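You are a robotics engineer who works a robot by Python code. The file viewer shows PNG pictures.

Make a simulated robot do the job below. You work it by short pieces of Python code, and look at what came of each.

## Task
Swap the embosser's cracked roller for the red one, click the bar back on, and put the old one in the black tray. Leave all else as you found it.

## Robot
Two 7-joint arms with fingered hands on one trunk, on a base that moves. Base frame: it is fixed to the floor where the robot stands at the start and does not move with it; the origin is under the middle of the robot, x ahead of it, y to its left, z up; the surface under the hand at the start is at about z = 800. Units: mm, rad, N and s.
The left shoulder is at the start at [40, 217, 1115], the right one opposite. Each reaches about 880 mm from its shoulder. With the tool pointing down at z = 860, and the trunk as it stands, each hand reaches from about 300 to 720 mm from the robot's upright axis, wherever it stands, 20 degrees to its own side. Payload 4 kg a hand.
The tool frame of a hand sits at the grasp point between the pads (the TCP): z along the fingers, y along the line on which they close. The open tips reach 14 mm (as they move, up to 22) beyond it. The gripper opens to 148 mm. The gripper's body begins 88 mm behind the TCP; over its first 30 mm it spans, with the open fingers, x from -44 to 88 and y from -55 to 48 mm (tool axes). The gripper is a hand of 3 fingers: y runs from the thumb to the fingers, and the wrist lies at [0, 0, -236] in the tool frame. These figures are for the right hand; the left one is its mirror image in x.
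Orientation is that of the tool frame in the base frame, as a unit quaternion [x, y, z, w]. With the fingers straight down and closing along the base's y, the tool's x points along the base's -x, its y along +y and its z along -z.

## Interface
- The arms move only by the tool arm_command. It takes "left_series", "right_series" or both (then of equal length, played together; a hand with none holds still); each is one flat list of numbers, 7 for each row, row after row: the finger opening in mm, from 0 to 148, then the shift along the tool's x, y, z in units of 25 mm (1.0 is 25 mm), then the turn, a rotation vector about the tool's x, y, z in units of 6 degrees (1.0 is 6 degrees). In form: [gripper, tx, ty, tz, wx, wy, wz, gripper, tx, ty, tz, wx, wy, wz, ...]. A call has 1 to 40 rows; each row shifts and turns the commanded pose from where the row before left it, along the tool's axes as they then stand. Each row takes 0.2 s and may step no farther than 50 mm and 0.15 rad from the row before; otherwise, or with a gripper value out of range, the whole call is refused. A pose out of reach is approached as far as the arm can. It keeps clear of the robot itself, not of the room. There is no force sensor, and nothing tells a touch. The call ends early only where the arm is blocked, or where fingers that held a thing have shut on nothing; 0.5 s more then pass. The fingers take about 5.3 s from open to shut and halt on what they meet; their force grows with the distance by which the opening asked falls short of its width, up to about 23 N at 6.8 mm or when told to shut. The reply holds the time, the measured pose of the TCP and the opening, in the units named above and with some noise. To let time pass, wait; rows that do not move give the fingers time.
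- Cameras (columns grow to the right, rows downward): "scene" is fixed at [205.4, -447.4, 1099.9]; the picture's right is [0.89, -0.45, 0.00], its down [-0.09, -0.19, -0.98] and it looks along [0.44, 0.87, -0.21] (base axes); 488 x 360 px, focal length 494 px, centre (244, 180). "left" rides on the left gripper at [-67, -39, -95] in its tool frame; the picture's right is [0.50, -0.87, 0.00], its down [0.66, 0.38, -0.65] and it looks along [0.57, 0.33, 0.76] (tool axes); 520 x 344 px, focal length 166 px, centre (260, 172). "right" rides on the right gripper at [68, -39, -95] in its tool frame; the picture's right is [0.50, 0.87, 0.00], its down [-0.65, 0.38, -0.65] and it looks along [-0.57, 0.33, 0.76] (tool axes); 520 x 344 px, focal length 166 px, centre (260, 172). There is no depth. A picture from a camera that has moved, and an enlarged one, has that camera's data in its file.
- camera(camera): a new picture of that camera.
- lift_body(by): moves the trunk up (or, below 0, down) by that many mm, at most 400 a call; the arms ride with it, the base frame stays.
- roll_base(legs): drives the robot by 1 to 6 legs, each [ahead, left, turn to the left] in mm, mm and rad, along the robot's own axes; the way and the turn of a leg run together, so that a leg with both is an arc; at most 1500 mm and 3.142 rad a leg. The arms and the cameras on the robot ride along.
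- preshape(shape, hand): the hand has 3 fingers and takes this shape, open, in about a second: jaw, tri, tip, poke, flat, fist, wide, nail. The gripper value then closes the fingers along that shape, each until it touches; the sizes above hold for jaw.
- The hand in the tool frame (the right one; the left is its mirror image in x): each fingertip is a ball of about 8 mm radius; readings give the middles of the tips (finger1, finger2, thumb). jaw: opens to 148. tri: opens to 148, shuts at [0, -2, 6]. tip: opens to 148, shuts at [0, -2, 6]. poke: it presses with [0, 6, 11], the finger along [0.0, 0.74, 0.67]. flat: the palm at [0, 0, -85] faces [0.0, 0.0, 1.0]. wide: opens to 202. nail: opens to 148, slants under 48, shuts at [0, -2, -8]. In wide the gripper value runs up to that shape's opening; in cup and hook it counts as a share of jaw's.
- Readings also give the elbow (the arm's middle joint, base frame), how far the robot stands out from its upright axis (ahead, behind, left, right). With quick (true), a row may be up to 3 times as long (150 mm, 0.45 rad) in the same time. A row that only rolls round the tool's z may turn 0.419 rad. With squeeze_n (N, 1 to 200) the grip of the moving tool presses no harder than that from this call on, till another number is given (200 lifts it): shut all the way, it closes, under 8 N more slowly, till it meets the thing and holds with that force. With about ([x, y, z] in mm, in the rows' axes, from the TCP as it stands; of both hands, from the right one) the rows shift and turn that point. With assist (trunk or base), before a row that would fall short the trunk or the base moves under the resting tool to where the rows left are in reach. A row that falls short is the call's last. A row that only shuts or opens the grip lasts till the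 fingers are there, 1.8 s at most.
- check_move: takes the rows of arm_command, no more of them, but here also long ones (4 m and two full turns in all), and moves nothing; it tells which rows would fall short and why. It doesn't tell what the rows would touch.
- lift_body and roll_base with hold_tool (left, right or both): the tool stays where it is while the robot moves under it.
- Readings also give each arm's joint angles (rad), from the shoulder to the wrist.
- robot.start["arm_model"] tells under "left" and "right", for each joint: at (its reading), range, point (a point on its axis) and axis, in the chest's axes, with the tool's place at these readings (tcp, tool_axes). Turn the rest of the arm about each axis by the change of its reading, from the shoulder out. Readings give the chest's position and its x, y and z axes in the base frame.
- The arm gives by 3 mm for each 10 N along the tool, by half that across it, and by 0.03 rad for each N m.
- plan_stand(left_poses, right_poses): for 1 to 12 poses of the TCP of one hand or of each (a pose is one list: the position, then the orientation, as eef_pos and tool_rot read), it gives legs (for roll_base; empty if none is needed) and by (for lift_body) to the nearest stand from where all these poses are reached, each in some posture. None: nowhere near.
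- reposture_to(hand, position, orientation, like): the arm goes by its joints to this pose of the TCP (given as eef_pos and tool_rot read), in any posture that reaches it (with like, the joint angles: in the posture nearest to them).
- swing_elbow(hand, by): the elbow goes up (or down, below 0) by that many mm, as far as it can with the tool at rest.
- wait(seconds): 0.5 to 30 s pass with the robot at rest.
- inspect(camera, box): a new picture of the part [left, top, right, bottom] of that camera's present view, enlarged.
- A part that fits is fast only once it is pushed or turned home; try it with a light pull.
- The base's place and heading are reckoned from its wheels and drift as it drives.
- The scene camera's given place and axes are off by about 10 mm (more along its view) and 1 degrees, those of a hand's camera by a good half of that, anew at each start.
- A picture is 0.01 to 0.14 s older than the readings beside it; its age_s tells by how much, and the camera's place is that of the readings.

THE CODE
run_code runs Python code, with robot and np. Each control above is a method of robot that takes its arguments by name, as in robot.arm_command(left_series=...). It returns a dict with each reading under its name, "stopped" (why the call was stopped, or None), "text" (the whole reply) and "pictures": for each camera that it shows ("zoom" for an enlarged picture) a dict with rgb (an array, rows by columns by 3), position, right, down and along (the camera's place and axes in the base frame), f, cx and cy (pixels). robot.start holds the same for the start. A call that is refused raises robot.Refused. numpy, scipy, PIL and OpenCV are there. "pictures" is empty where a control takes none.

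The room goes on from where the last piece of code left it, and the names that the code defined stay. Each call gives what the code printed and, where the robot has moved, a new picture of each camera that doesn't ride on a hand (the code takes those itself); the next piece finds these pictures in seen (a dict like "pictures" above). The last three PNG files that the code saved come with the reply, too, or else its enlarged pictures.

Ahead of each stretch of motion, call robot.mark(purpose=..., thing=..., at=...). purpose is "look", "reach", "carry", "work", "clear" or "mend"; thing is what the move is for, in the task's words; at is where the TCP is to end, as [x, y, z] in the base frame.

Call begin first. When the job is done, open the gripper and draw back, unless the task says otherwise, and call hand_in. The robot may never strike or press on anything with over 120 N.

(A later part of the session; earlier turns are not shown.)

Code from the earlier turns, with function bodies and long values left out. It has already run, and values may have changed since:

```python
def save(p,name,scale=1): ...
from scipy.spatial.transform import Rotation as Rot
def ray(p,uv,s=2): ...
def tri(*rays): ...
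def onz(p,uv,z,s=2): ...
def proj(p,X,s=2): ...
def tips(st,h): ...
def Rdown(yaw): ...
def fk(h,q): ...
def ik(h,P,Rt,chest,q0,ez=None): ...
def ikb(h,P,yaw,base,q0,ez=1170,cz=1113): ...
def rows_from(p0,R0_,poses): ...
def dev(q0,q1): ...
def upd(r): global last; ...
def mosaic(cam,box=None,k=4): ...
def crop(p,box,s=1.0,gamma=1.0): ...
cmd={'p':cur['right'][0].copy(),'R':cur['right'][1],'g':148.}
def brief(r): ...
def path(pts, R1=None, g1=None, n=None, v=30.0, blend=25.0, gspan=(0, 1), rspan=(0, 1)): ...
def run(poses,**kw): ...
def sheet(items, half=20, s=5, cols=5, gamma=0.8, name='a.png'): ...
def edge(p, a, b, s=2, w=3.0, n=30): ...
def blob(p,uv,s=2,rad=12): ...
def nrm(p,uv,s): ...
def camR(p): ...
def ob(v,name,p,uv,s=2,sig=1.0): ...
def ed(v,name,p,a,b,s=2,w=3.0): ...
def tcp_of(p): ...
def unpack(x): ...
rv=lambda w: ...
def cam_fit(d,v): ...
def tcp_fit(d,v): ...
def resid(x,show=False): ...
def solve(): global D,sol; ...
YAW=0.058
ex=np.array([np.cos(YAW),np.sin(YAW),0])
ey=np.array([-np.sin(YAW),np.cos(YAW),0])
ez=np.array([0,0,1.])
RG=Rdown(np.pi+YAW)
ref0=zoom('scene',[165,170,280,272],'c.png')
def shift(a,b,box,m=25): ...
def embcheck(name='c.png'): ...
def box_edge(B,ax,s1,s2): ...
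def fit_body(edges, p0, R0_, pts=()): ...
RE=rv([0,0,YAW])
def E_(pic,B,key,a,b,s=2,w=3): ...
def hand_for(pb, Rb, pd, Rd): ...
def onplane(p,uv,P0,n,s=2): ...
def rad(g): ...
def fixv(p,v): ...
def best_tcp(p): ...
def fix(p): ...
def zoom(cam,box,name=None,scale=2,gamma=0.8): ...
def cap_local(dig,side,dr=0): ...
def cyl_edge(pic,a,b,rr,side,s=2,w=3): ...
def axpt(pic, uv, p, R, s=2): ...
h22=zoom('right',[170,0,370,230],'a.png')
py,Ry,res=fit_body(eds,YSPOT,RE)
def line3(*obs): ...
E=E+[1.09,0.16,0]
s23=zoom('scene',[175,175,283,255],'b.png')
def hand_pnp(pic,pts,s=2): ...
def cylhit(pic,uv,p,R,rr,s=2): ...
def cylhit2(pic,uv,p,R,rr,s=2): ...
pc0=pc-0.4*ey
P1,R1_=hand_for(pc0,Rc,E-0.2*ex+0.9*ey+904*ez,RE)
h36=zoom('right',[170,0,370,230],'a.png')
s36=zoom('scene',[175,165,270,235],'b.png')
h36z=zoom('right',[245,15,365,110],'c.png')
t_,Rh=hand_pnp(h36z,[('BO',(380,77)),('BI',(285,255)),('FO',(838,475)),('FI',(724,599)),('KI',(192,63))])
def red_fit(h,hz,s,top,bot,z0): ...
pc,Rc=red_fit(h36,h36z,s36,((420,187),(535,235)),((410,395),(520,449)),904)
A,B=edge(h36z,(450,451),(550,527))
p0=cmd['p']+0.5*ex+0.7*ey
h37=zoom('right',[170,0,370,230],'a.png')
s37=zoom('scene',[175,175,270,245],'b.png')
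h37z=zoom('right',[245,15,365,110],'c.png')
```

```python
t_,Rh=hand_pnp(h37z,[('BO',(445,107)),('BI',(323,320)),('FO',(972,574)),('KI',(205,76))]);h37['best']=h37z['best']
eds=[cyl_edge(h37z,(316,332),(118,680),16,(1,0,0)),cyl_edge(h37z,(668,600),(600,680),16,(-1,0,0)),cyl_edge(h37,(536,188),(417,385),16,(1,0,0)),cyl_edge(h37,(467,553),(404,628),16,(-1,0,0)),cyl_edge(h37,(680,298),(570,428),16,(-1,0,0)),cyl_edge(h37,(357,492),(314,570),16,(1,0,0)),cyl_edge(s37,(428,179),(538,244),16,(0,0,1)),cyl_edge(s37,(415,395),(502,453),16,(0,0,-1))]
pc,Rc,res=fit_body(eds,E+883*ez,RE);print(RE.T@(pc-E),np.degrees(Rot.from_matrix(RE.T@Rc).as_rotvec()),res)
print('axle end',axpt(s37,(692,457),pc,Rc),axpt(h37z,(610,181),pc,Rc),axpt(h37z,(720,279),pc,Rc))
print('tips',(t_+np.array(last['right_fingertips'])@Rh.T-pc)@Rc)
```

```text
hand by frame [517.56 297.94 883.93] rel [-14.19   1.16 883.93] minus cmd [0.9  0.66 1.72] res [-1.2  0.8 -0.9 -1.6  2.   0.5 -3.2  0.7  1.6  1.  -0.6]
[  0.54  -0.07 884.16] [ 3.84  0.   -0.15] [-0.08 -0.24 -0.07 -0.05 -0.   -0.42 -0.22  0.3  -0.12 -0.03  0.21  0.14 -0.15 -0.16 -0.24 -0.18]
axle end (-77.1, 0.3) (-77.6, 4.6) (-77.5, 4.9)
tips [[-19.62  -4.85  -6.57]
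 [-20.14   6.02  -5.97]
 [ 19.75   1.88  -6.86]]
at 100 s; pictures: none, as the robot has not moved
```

```python
dR=RE@Rc.T
p0=cmd['p']-0.8*ex-0.8*ey
r=run(path([p0-1.5*ez,p0-31.5*ez],Rot.from_matrix(dR)*cmd['R'],n=9,blend=1,rspan=(0,0.15)))
h38=zoom('right',[170,0,370,230],'a.png');s38=zoom('scene',[175,175,283,255],'b.png');z=embcheck()
print('axle vs old one seated',shift(s23,s38,[288,260,316,292]))
```

```text
stop None t 101.6 pos [516.4, 297.3, 850.1] cmd [515.9 296.4 850.7] yaw 0.0778 z-axis [  -1.2   31.1 -999.5] w 25.8
 tips [[6.1, 5.0, 6.1], [-6.3, 4.2, 6.3], [0.2, -34.5, 6.5]] q [1.353, 0.298, -1.368, 1.843, 2.129, -2.143, -0.492] chest [118.1, 109.7, 1113.6] base [116.6, 106.1, 0.482]
embosser shift px (0.43 mm each): far corner (2.8, -0.77, 0.99) text (2.28, -1.07, 0.92) near corner (2.3, -0.84, 0.97) back corner (2.06, -0.96, 0.99)
axle vs old one seated (-0.27, -0.26, 0.98)
at 102 s; pictures: scene, a.png, b.png, c.png
```

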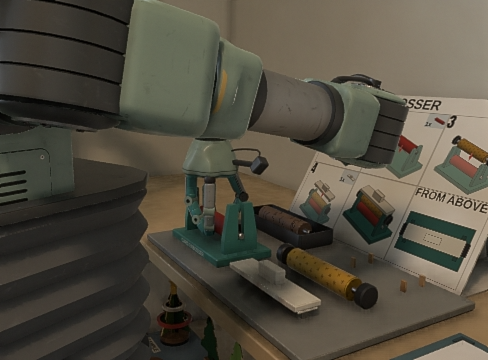

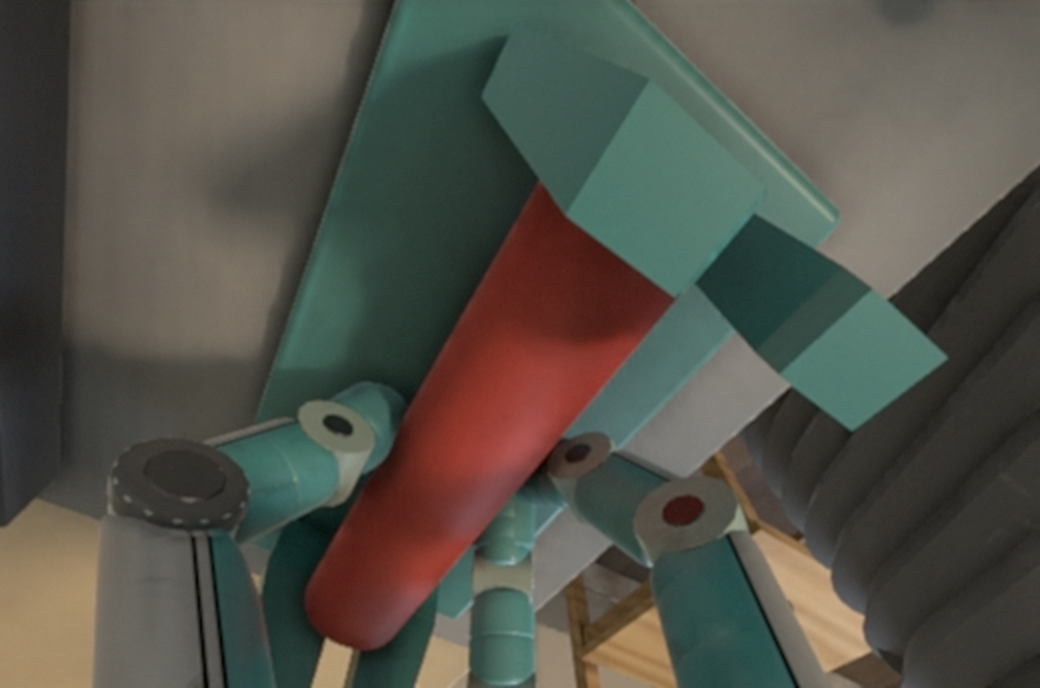

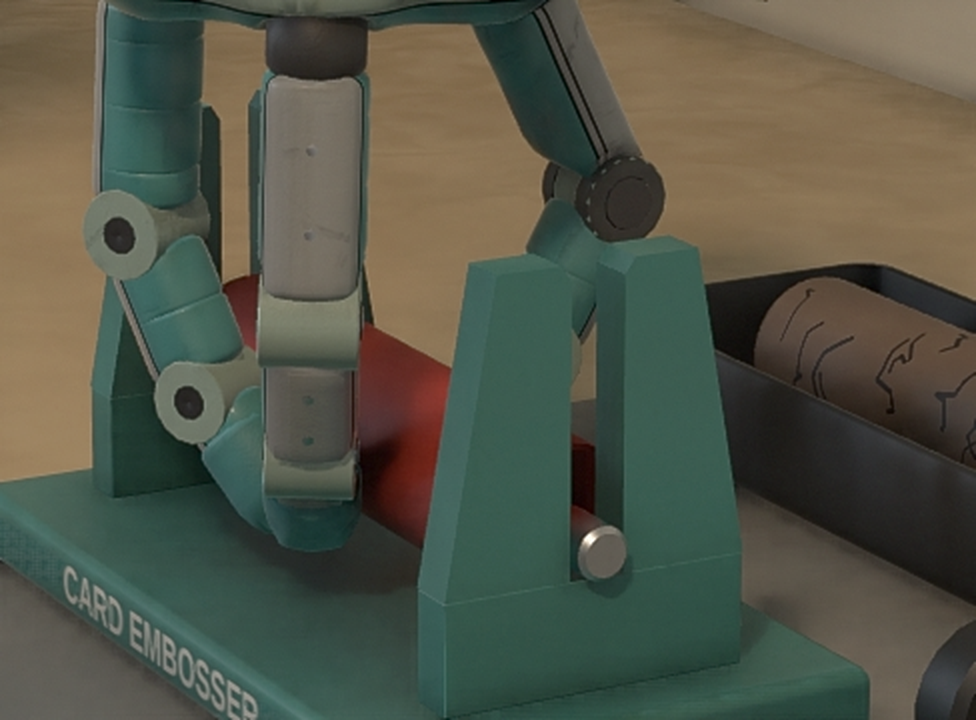

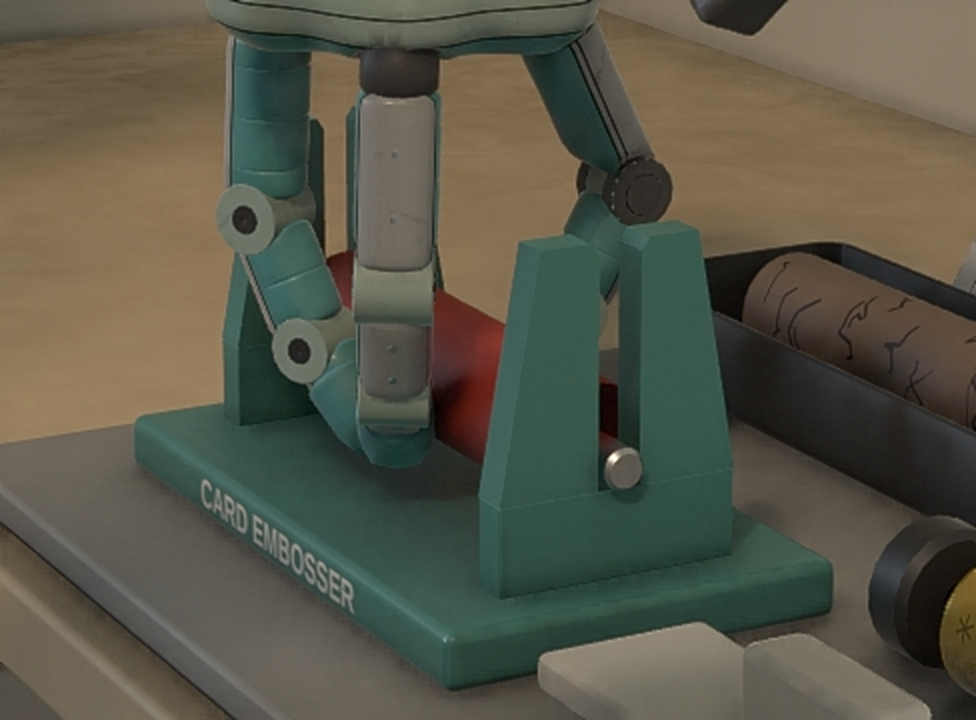

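```python
a1,a2=axpt(h22,(572,196),py,Ry),axpt(h22,(705,299),py,Ry);print(a1,a2)
pyc=py+Ry[:,1]*((a1[0]+a2[0])/2+63.7);print(pyc)
yy=YAW+0.006;RY=Rdown(np.pi+yy);exy=np.array([np.cos(yy),np.sin(yy),0])
Py2=pyc-9.5*exy+0.8*ez
robot.mark(purpose='clear',thing='red roller',at=list(cmd['p']+7*ex+90*ez))
p0=cmd['p'].copy()
r=run([(p0+dx*ex-0.7*ez,cmd['R'],g) for dx,g in ((1,31),(3,36),(5,41),(6.5,46),(7,51),(7,56),(7,61),(7,66))])
z=embcheck()
robot.mark(purpose='reach',thing='yellow roller',at=list(Py2))
p0=cmd['p'].copy()
r=run(path([[p0[0],p0[1],948],[Py2[0],Py2[1],940],Py2],RY,66,n=20,blend=35,rspan=(0.2,0.8)))
h39=zoom('right',[170,0,370,230],'a.png');s39=zoom('scene',[270,225,400,321],'b.png');z=embcheck();print(tcp_of(h39)[0])
```

```text
(-63.0, 15.6) (-63.3, 15.6)
[598.97  92.3  827.26]
stop None t 103.9 pos [521.9, 297.6, 850.6] cmd [522.9 296.8 850. ] yaw 0.0778 z-axis [   0.3   29.7 -999.6] w 66.3
 tips [[35.2, 20.0, 6.1], [-35.2, 20.2, 5.9], [0.4, -41.2, 5.9]] q [1.349, 0.3, -1.363, 1.824, 2.126, -2.145, -0.513] chest [117.9, 109.6, 1113.7] base [116.6, 106.1, 0.482]
embosser shift px (0.43 mm each): far corner (2.76, -0.75, 0.99) text (2.22, -1.01, 0.94) near corner (2.28, -0.82, 0.97) back corner (2.04, -0.94, 0.99)
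stop None t 109.0 pos [589.4, 93.7, 829.5] cmd [589.5  91.7 828.1] yaw 0.0665 z-axis [    2.7     2.9 -1000. ] w 66.4
 tips [[35.2, 20.0, 6.1], [-35.2, 20.2, 5.9], [0.4, -41.2, 5.9]] q [1.178, 0.864, -1.216, 2.119, 2.124, -2.157, -0.785] chest [116.8, 107.7, 1114.9] base [116.7, 106.1, 0.482]
embosser shift px (0.43 mm each): far corner (2.79, -0.76, 0.99) text (2.23, -1.02, 0.94) near corner (2.32, -0.89, 0.97) back corner (1.59, -1.03, 0.92)
[589.39  95.24 828.23]
at 109 s; pictures: scene, a.png, b.png, c.png
```

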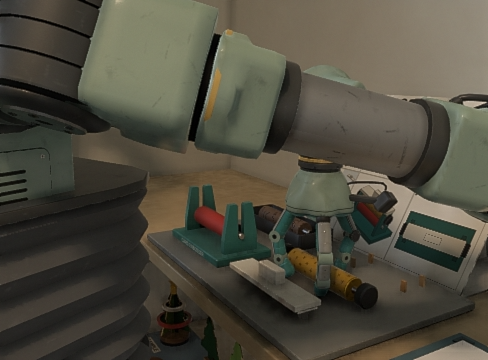

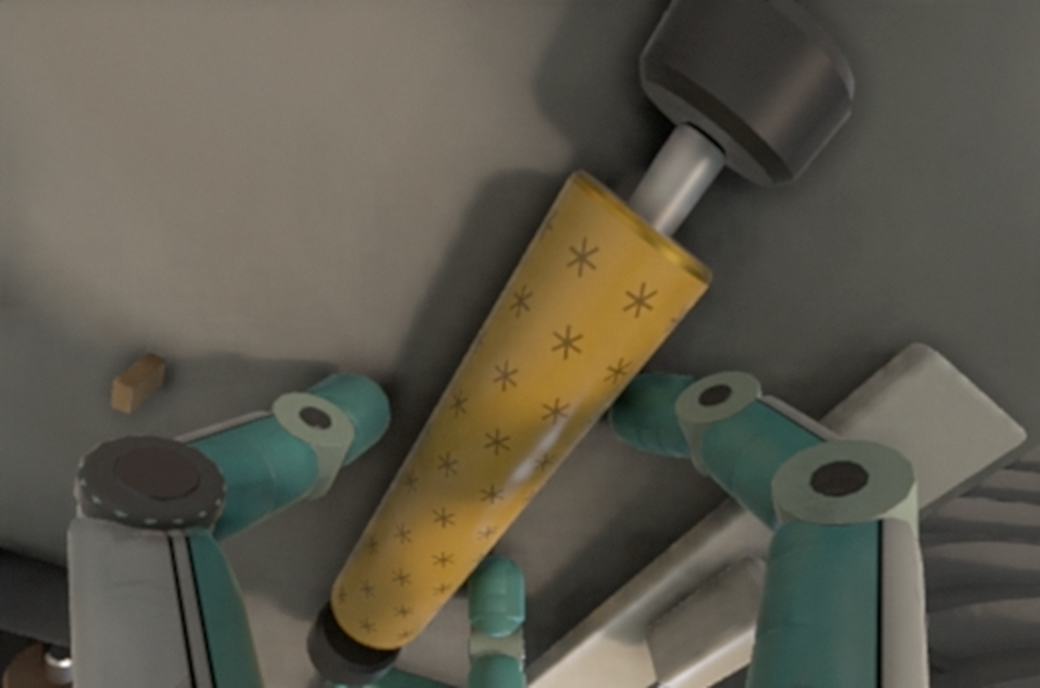

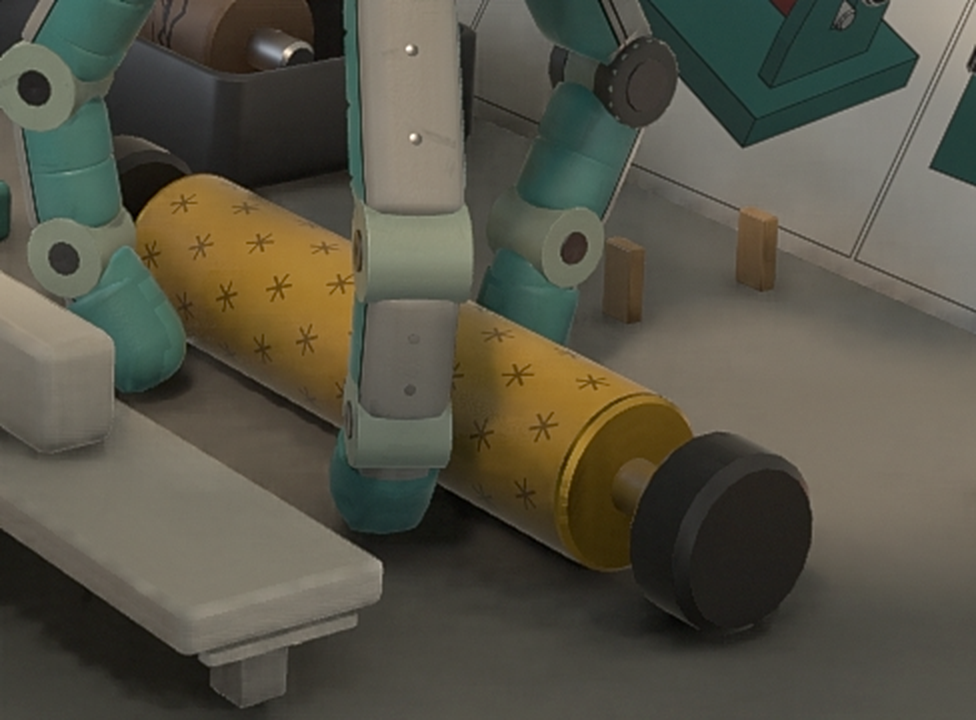

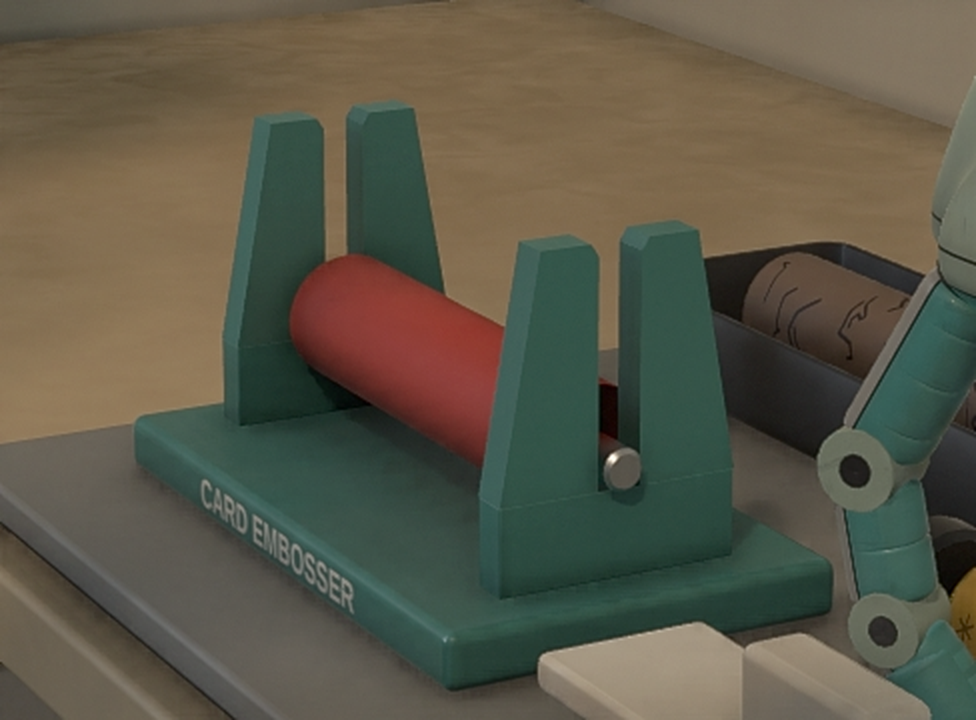

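```python
print(axpt(h39,(574,173),pyc,Ry),axpt(h39,(711,278),pyc,Ry),h39['best'][0])
cmd['p']=cmd['p']+[0,1.6,0.4]
r=run([(Py2,RY,60),(Py2,RY,53),(Py2,RY,0)],squeeze_n=7)
h40=zoom('right',[170,0,370,230],'a.png');s40=zoom('scene',[270,225,400,321],'b.png')
```

```text
(-65.0, 15.2) (-65.1, 15.7) [589.44  93.08 828.46]
stop None t 113.0 pos [589.6, 93.0, 826.1] cmd [589.5  91.7 828.1] yaw 0.0665 z-axis [   -0.1     2.8 -1000. ] w 26.6
 tips [[6.1, 4.7, 5.8], [-5.5, 4.2, 6.1], [-1.2, -35.6, 5.7]] q [1.173, 0.869, -1.216, 2.122, 2.121, -2.154, -0.789] chest [117.2, 107.7, 1114.9] base [116.7, 106.1, 0.482]
at 113 s; pictures: scene, a.png, b.png
```

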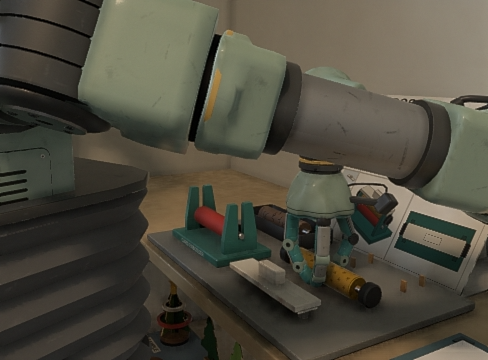

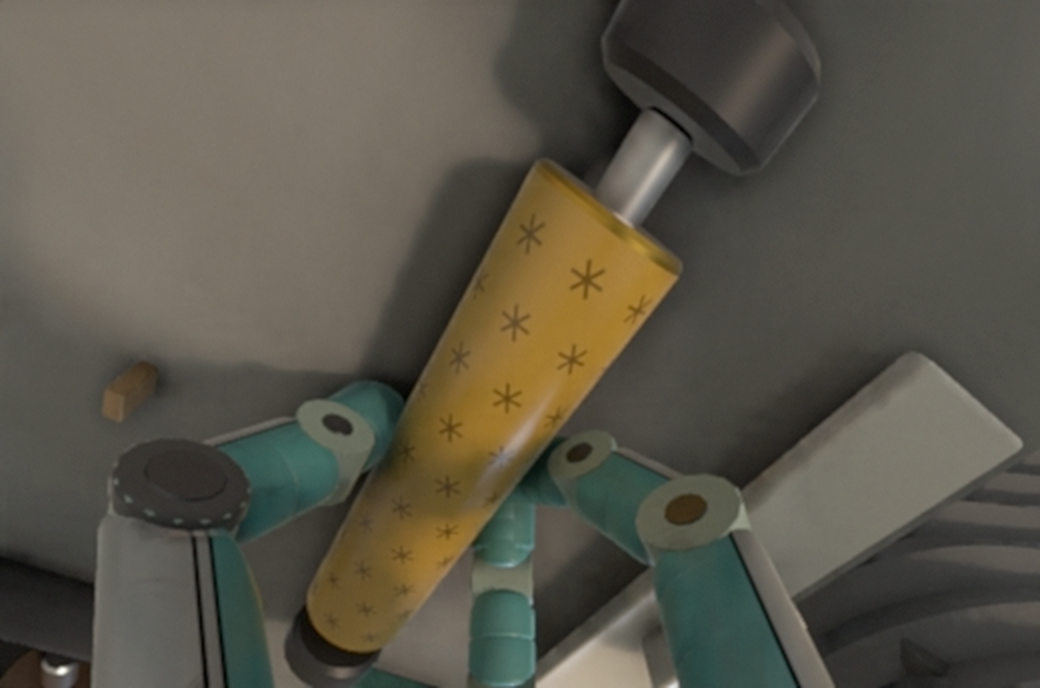

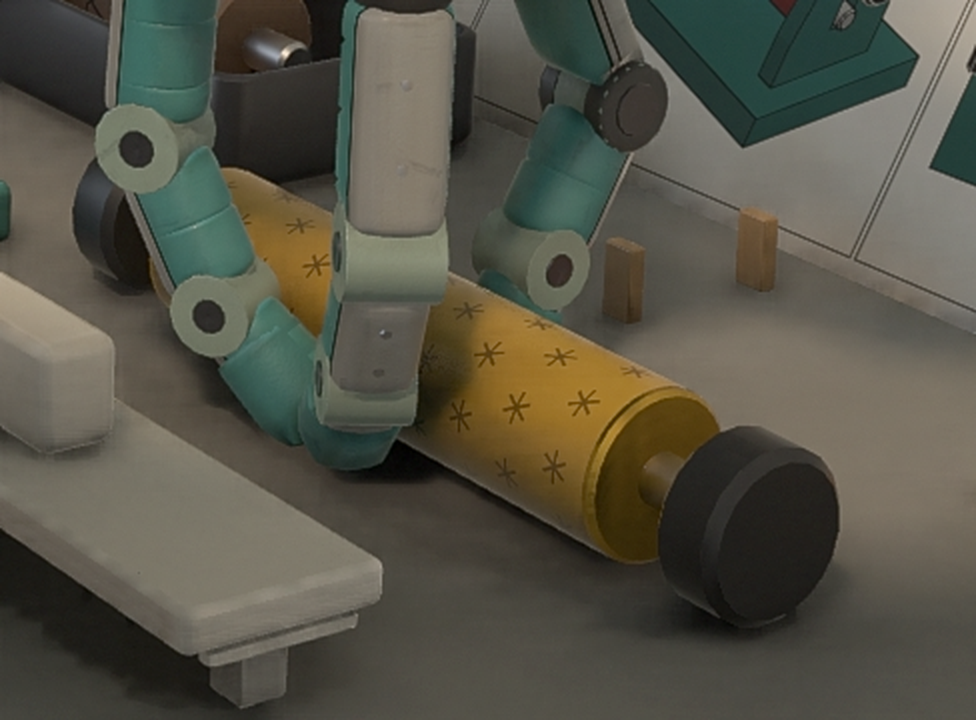

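```python
robot.mark(purpose='carry',thing='yellow roller',at=list(E-15.3*ex+884*ez))
Pi=E-15.5*ex+0.3*ey+925*ez;p0=cmd['p'].copy()
r=run(path([[p0[0],p0[1],945],[Pi[0],Pi[1],945],Pi],RG,n=18,blend=35,rspan=(0.2,0.8)))
h41=zoom('right',[170,0,370,230],'a.png');s41=zoom('scene',[175,150,270,220],'b.png');h41z=zoom('right',[245,15,365,110],'c.png');print(tcp_of(h41)[0])
```

```text
stop None t 117.8 pos [517.1, 297.8, 925.2] cmd [516.3 297.  925. ] yaw 0.0594 z-axis [   -4.2    -1.5 -1000. ] w 26.6
 tips [[6.1, 4.7, 5.8], [-5.5, 4.2, 6.1], [-1.2, -35.6, 5.7]] q [1.559, 0.279, -1.386, 1.803, 2.361, -2.175, -0.431] chest [117.9, 109.5, 1109.2] base [116.6, 106.1, 0.482]
[516.58 298.72 923.56]
at 118 s; pictures: scene, a.png, b.png, c.png
```

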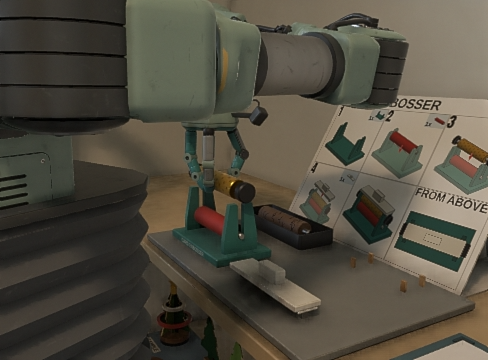

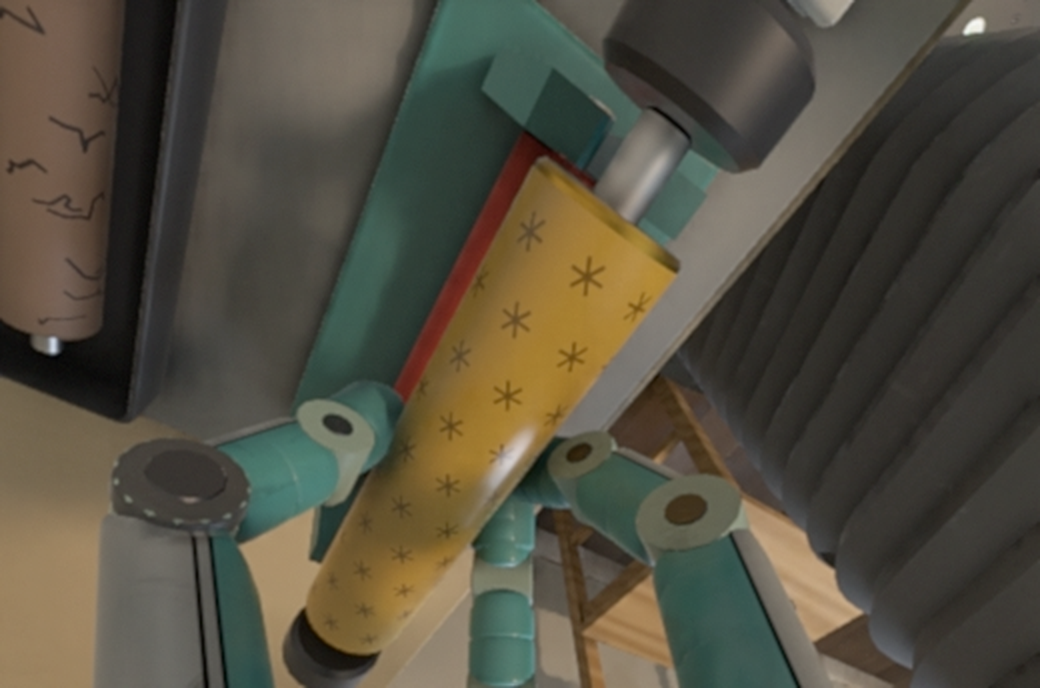

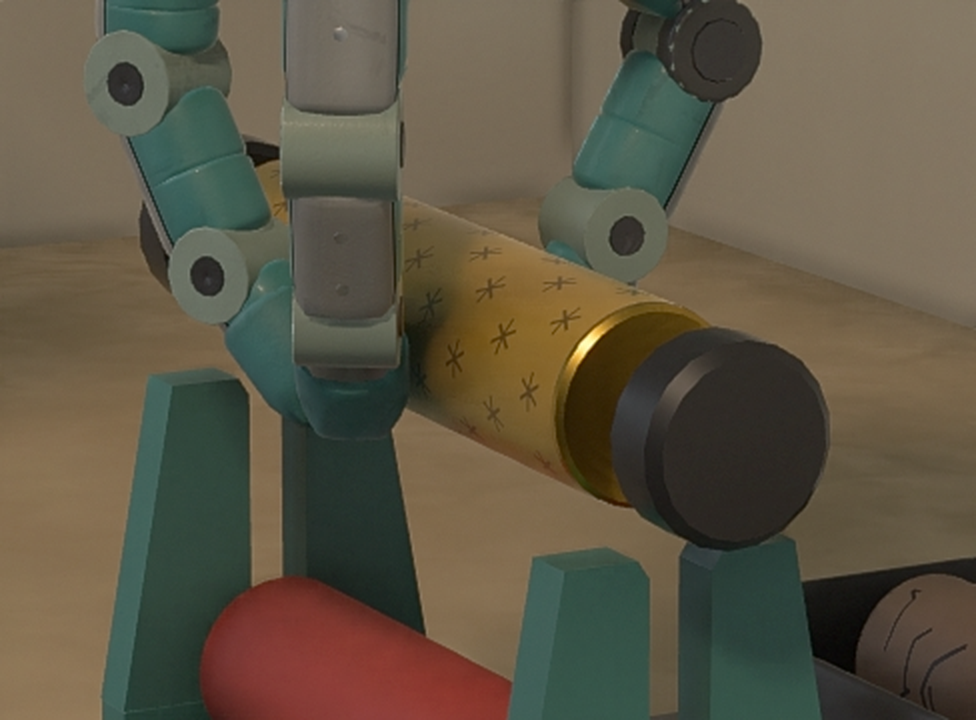

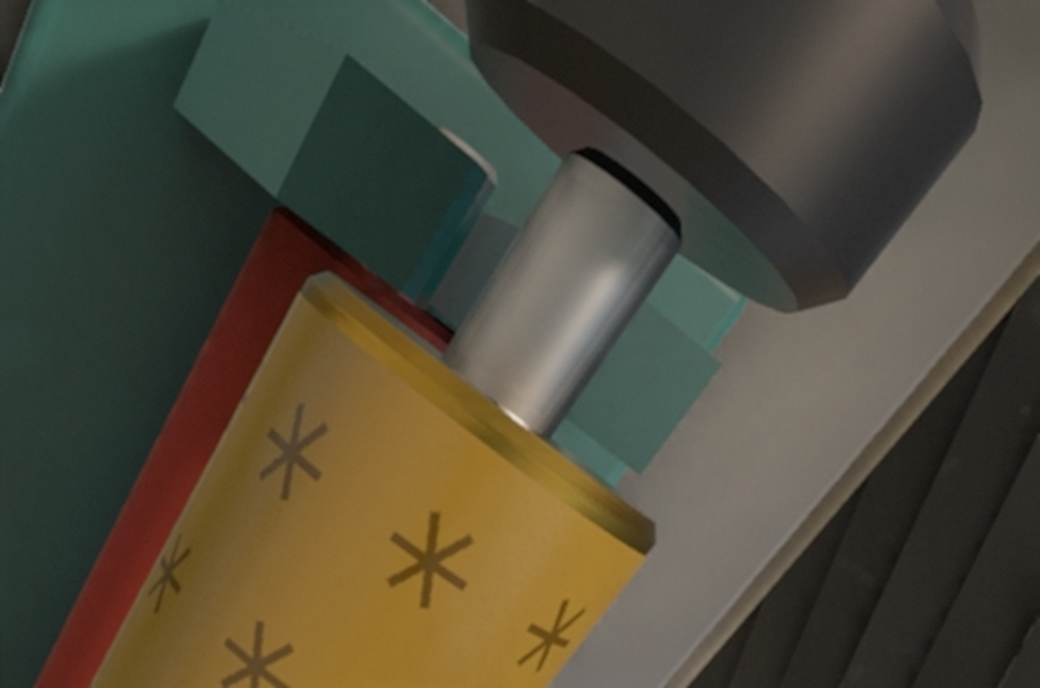

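```python
t_,Rh=hand_pnp(h41z,[('BO',(347,55)),('BI',(276,200)),('FO',(722,365)),('FI',(642,474)),('KI',(173,104))]);h41['best']=h41z['best']
def yel_fit(h,hz,s,top,bot,z0):
    eds=[cyl_edge(hz,(296,302),(97,680),16,(1,0,0)),cyl_edge(hz,(643,562),(553,680),16,(-1,0,0)),cyl_edge(h,(530,172),(408,394),16,(1,0,0)),cyl_edge(h,(465,555),(398,635),16,(-1,0,0)),cyl_edge(h,(672,281),(558,430),16,(-1,0,0)),cyl_edge(h,(360,487),(328,548),16,(1,0,0)),cyl_edge(s,*top,16,(0,0,1)),cyl_edge(s,*bot,16,(0,0,-1))]
    pc,Rc,res=fit_body(eds,E+z0*ez,RE);print(RE.T@(pc-E),np.degrees(Rot.from_matrix(RE.T@Rc).as_rotvec()),res);return pc,Rc
pc,Rc=yel_fit(h41,h41z,s41,((408,197),(540,252)),((412,410),(590,494)),924)
A,B=edge(h41z,(565,451),(610,484));print('near end face',[cylhit(h41z,x,pc,Rc,15) for x in (A,B)],axpt(h41z,(301,292),pc,Rc),axpt(h41z,(648,554),pc,Rc),axpt(h41z,(654,524),pc,Rc))
print('knob inner',axpt(h41z,(575,152),pc,Rc),axpt(h41z,(681,228),pc,Rc))
A,B=edge(h41,(322,643),(338,651));print('far rim',[cylhit(h41,x,pc,Rc,15.9) for x in (A,B)])
```

```text
hand by frame [517.66 298.57 924.75] rel [-14.05   1.78 924.75] minus cmd [ 1.37  1.56 -0.25] res [-0.2  0.8 -0.7 -1.3  1.   0.2 -2.9 -0.3  1.8  0.7 -0.1  1.2  0.3]
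[  1.7   -0.03 924.3 ] [ 0.69 -0.   -0.5 ] [ 0.04 -0.06 -0.08  0.05  0.16 -0.    0.22 -0.82 -0.06  0.18 -0.04 -0.18  0.1  -0.03  0.01  0.03]
near end face [-64.06, -64.07] (-61.9, 15.9) (-62.2, 15.8) (-63.9, 14.8)
knob inner (-77.7, 4.6) (-78.1, 4.1)
far rim [65.06, 65.27]
at 118 s; pictures: none, as the robot has not moved
```

```python
cmd['p']=t_.copy()
P1,R1_=hand_for(pc,Rc,E-0.25*ex+920.5*ez,RE)
r=run(path([P1],R1_,n=3))
h42=zoom('right',[170,0,370,230]);s42=zoom('scene',[175,150,270,220],'b.png');h42z=zoom('right',[245,15,365,110],'c.png')
```

```text
stop None t 118.7 pos [513.9, 296.7, 920.2] cmd [515.7 298.4 920.9] yaw 0.0665 z-axis [  -1.   -12.8 -999.9] w 26.6
 tips [[6.1, 4.7, 5.8], [-5.5, 4.2, 6.1], [-1.2, -35.6, 5.7]] q [1.562, 0.272, -1.4, 1.808, 2.367, -2.176, -0.428] chest [117.9, 109.6, 1109.2] base [116.7, 106.1, 0.482]
at 119 s; pictures: scene, b.png, c.png
```

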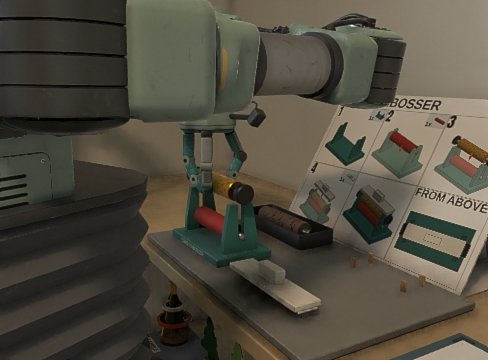

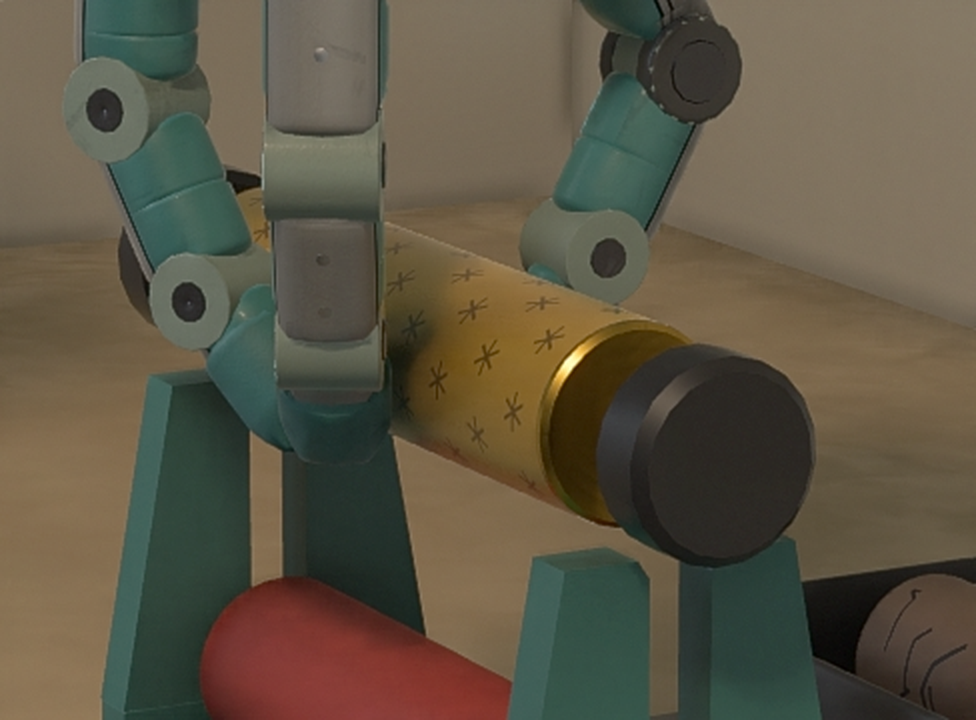

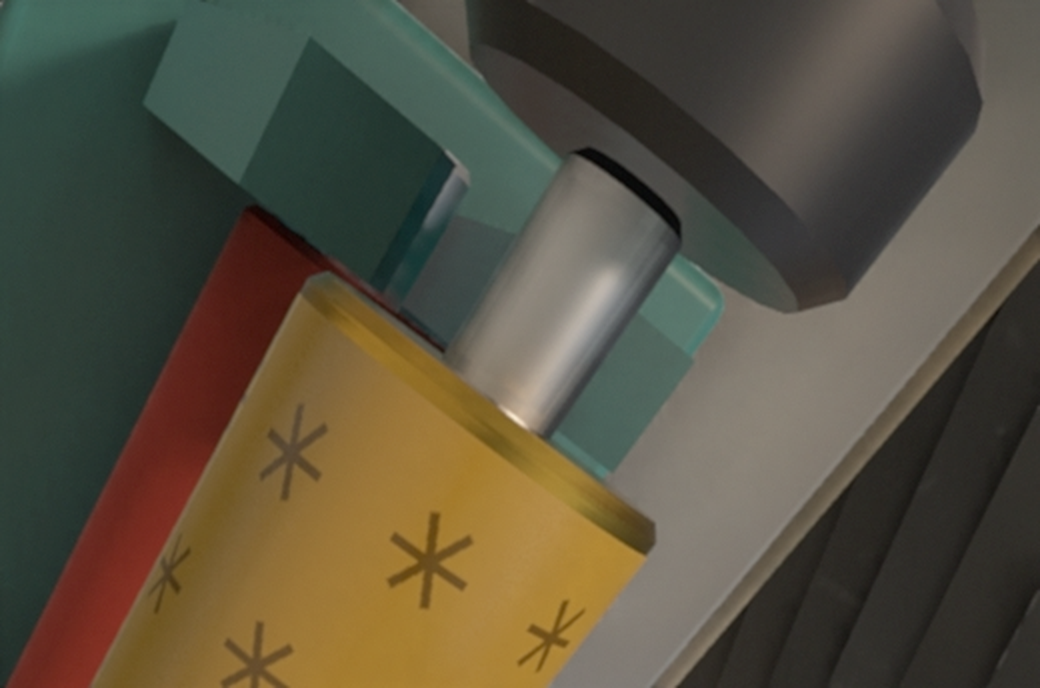

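```python
t_,Rh=hand_pnp(h42z,[('BO',(310,37)),('BI',(239,184)),('FO',(696,358)),('FI',(614,473)),('KI',(142,102))]);h42['best']=h42z['best']
pc,Rc=yel_fit(h42,h42z,s42,((390,222),(520,273)),((395,435),(575,515)),920)
A,B=edge(h42z,(565,451),(610,484));print('near end face',[cylhit(h42z,x,pc,Rc,15) for x in (A,B)])
```

```text
hand by frame [513.95 297.62 921.46] rel [-17.81   1.05 921.46] minus cmd [-1.76 -0.73  0.53] res [-0.8  0.5 -0.9 -1.4  0.9 -0.1 -2.1 -0.5  2.8  1.2 -1.   1.3 -0.7]
[ -2.06   0.01 920.98] [-0.21  0.   -0.02] [ 0.03 -0.09 -0.08  0.05  0.13  0.02  0.17 -0.73 -0.13  0.28 -0.03 -0.2   0.1  -0.03  0.02  0.02]
near end face [-64.73, -64.71]
at 119 s; pictures: none, as the robot has not moved
```

```python
cmd['p']=t_.copy()
r=run(path([cmd['p']+1.4*ex+0.3*ey-12*ez],n=5))
h43=zoom('right',[170,0,370,230],'a.png');s43=zoom('scene',[175,160,270,230],'b.png');h43z=zoom('right',[245,15,365,110],'c.png');print(shift(h42z,h43z,[120,190,300,340]),shift(h42,h43,[150,270,200,325]))
```

```text
stop None t 120.0 pos [514.6, 298.1, 909.1] cmd [515.3 298.  909.5] yaw 0.0637 z-axis [  -1.   -12.8 -999.9] w 26.6
 tips [[6.1, 4.7, 5.8], [-5.5, 4.2, 6.1], [-1.2, -35.6, 5.7]] q [1.532, 0.274, -1.401, 1.806, 2.334, -2.171, -0.436] chest [117.9, 109.6, 1109.2] base [116.7, 106.1, 0.482]
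(-0.03, 0.16, 0.99) (0.43, 0.69, 0.81)
at 120 s; pictures: scene, a.png, b.png, c.png
```

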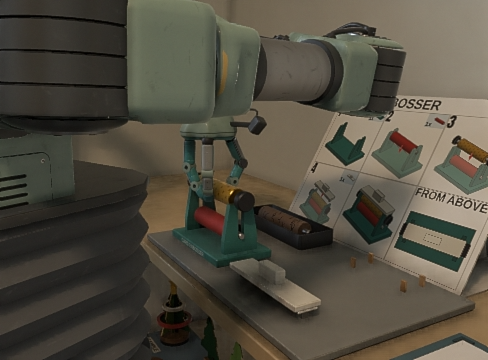

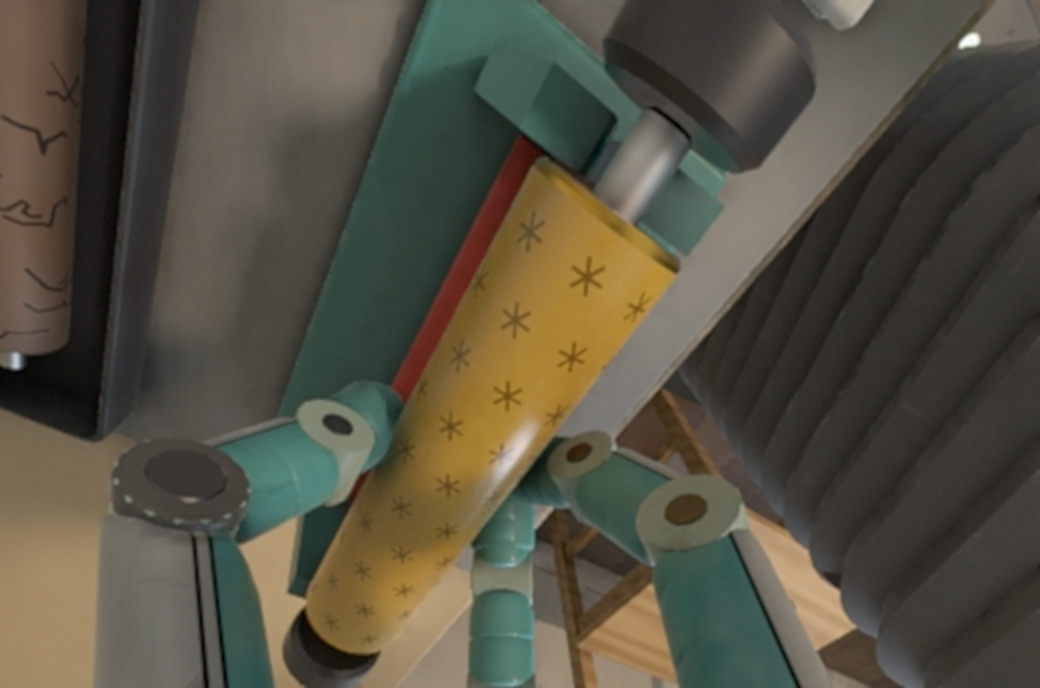

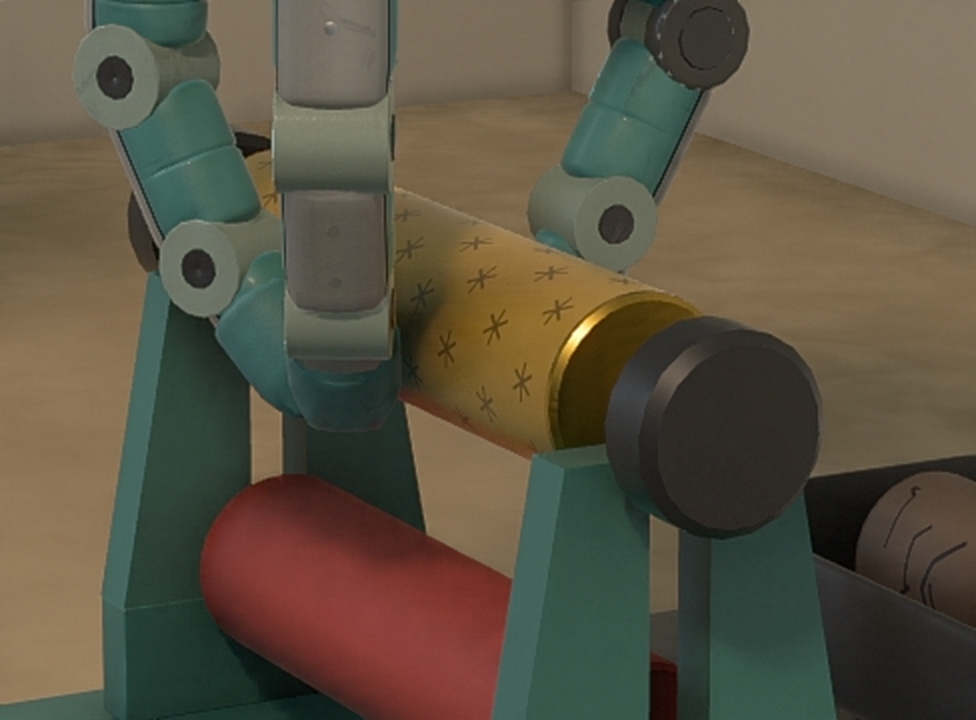

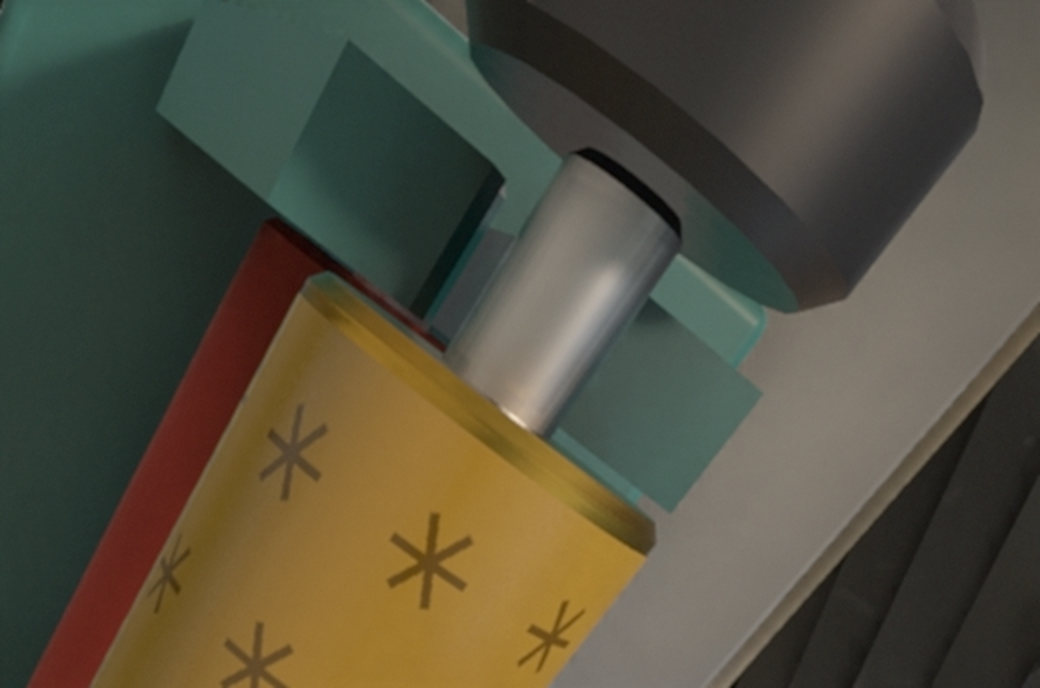

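```python
t_,Rh=hand_pnp(h43z,[('BO',(348,40)),('BI',(268,203)),('FO',(763,393)),('FI',(673,516)),('KI',(156,108))]);h43['best']=h43z['best']
pc,Rc=yel_fit(h43,h43z,s43,((398,188),(528,241)),((403,401),(528,457)),909)
A,B=edge(h43z,(565,451),(610,484));ne=np.mean([cylhit(h43z,x,pc,Rc,15) for x in (A,B)]);print('near end face',ne)
L=RE.T@(pc-E);dx=-0.3-L[0];dy=-64.5-ne;print(dx,dy)
assert abs(dx)<1.2 and abs(dy)<0.8
cmd['p']=t_.copy();p0=cmd['p']+0.8*dx*ex+0.7*dy*ey
r=run(path([p0-2*ez,p0-(L[2]-883.0)*ez],n=8,blend=1))
h44=zoom('right',[170,0,370,230],'a.png');s44=zoom('scene',[175,170,270,240],'b.png');z=embcheck();print('knob vs start',shift(ref0,z,[283,135,358,212]))
```

```text
hand by frame [515.56 297.97 909.44] rel [-16.18   1.31 909.44] minus cmd [ 0.23 -0.03 -0.02] res [-0.5  0.5 -0.4 -1.3  1.6 -0.2 -2.4  0.3  2.5  0.7 -1.6  0.9 -0.3]
[ -0.32   0.01 909.28] [-0.23  0.   -0.01] [-0.01 -0.15 -0.08 -0.02  0.1  -0.07 -0.02 -0.45 -0.1   0.15 -0.03 -0.29  0.1  -0.   -0.02  0.  ]
near end face -64.475
0.01774249192544347 -0.025000000000005684
stop None t 121.8 pos [515.1, 299.8, 883.8] cmd [515.6 298.  883.2] yaw 0.0637 z-axis [  -1.   -12.8 -999.9] w 26.6
 tips [[6.1, 4.7, 5.8], [-5.5, 4.2, 6.1], [-1.2, -35.6, 5.7]] q [1.473, 0.274, -1.408, 1.808, 2.264, -2.157, -0.456] chest [117.9, 109.6, 1109.2] base [116.7, 106.1, 0.482]
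embosser shift px (0.43 mm each): far corner (2.83, -0.74, 0.99) text (2.28, -1.04, 0.93) near corner (2.32, -0.82, 0.97) back corner (2.05, -0.62, 0.98)
knob vs start (2.22, -2.57, 0.88)
at 122 s; pictures: scene, a.png, b.png, c.png
```

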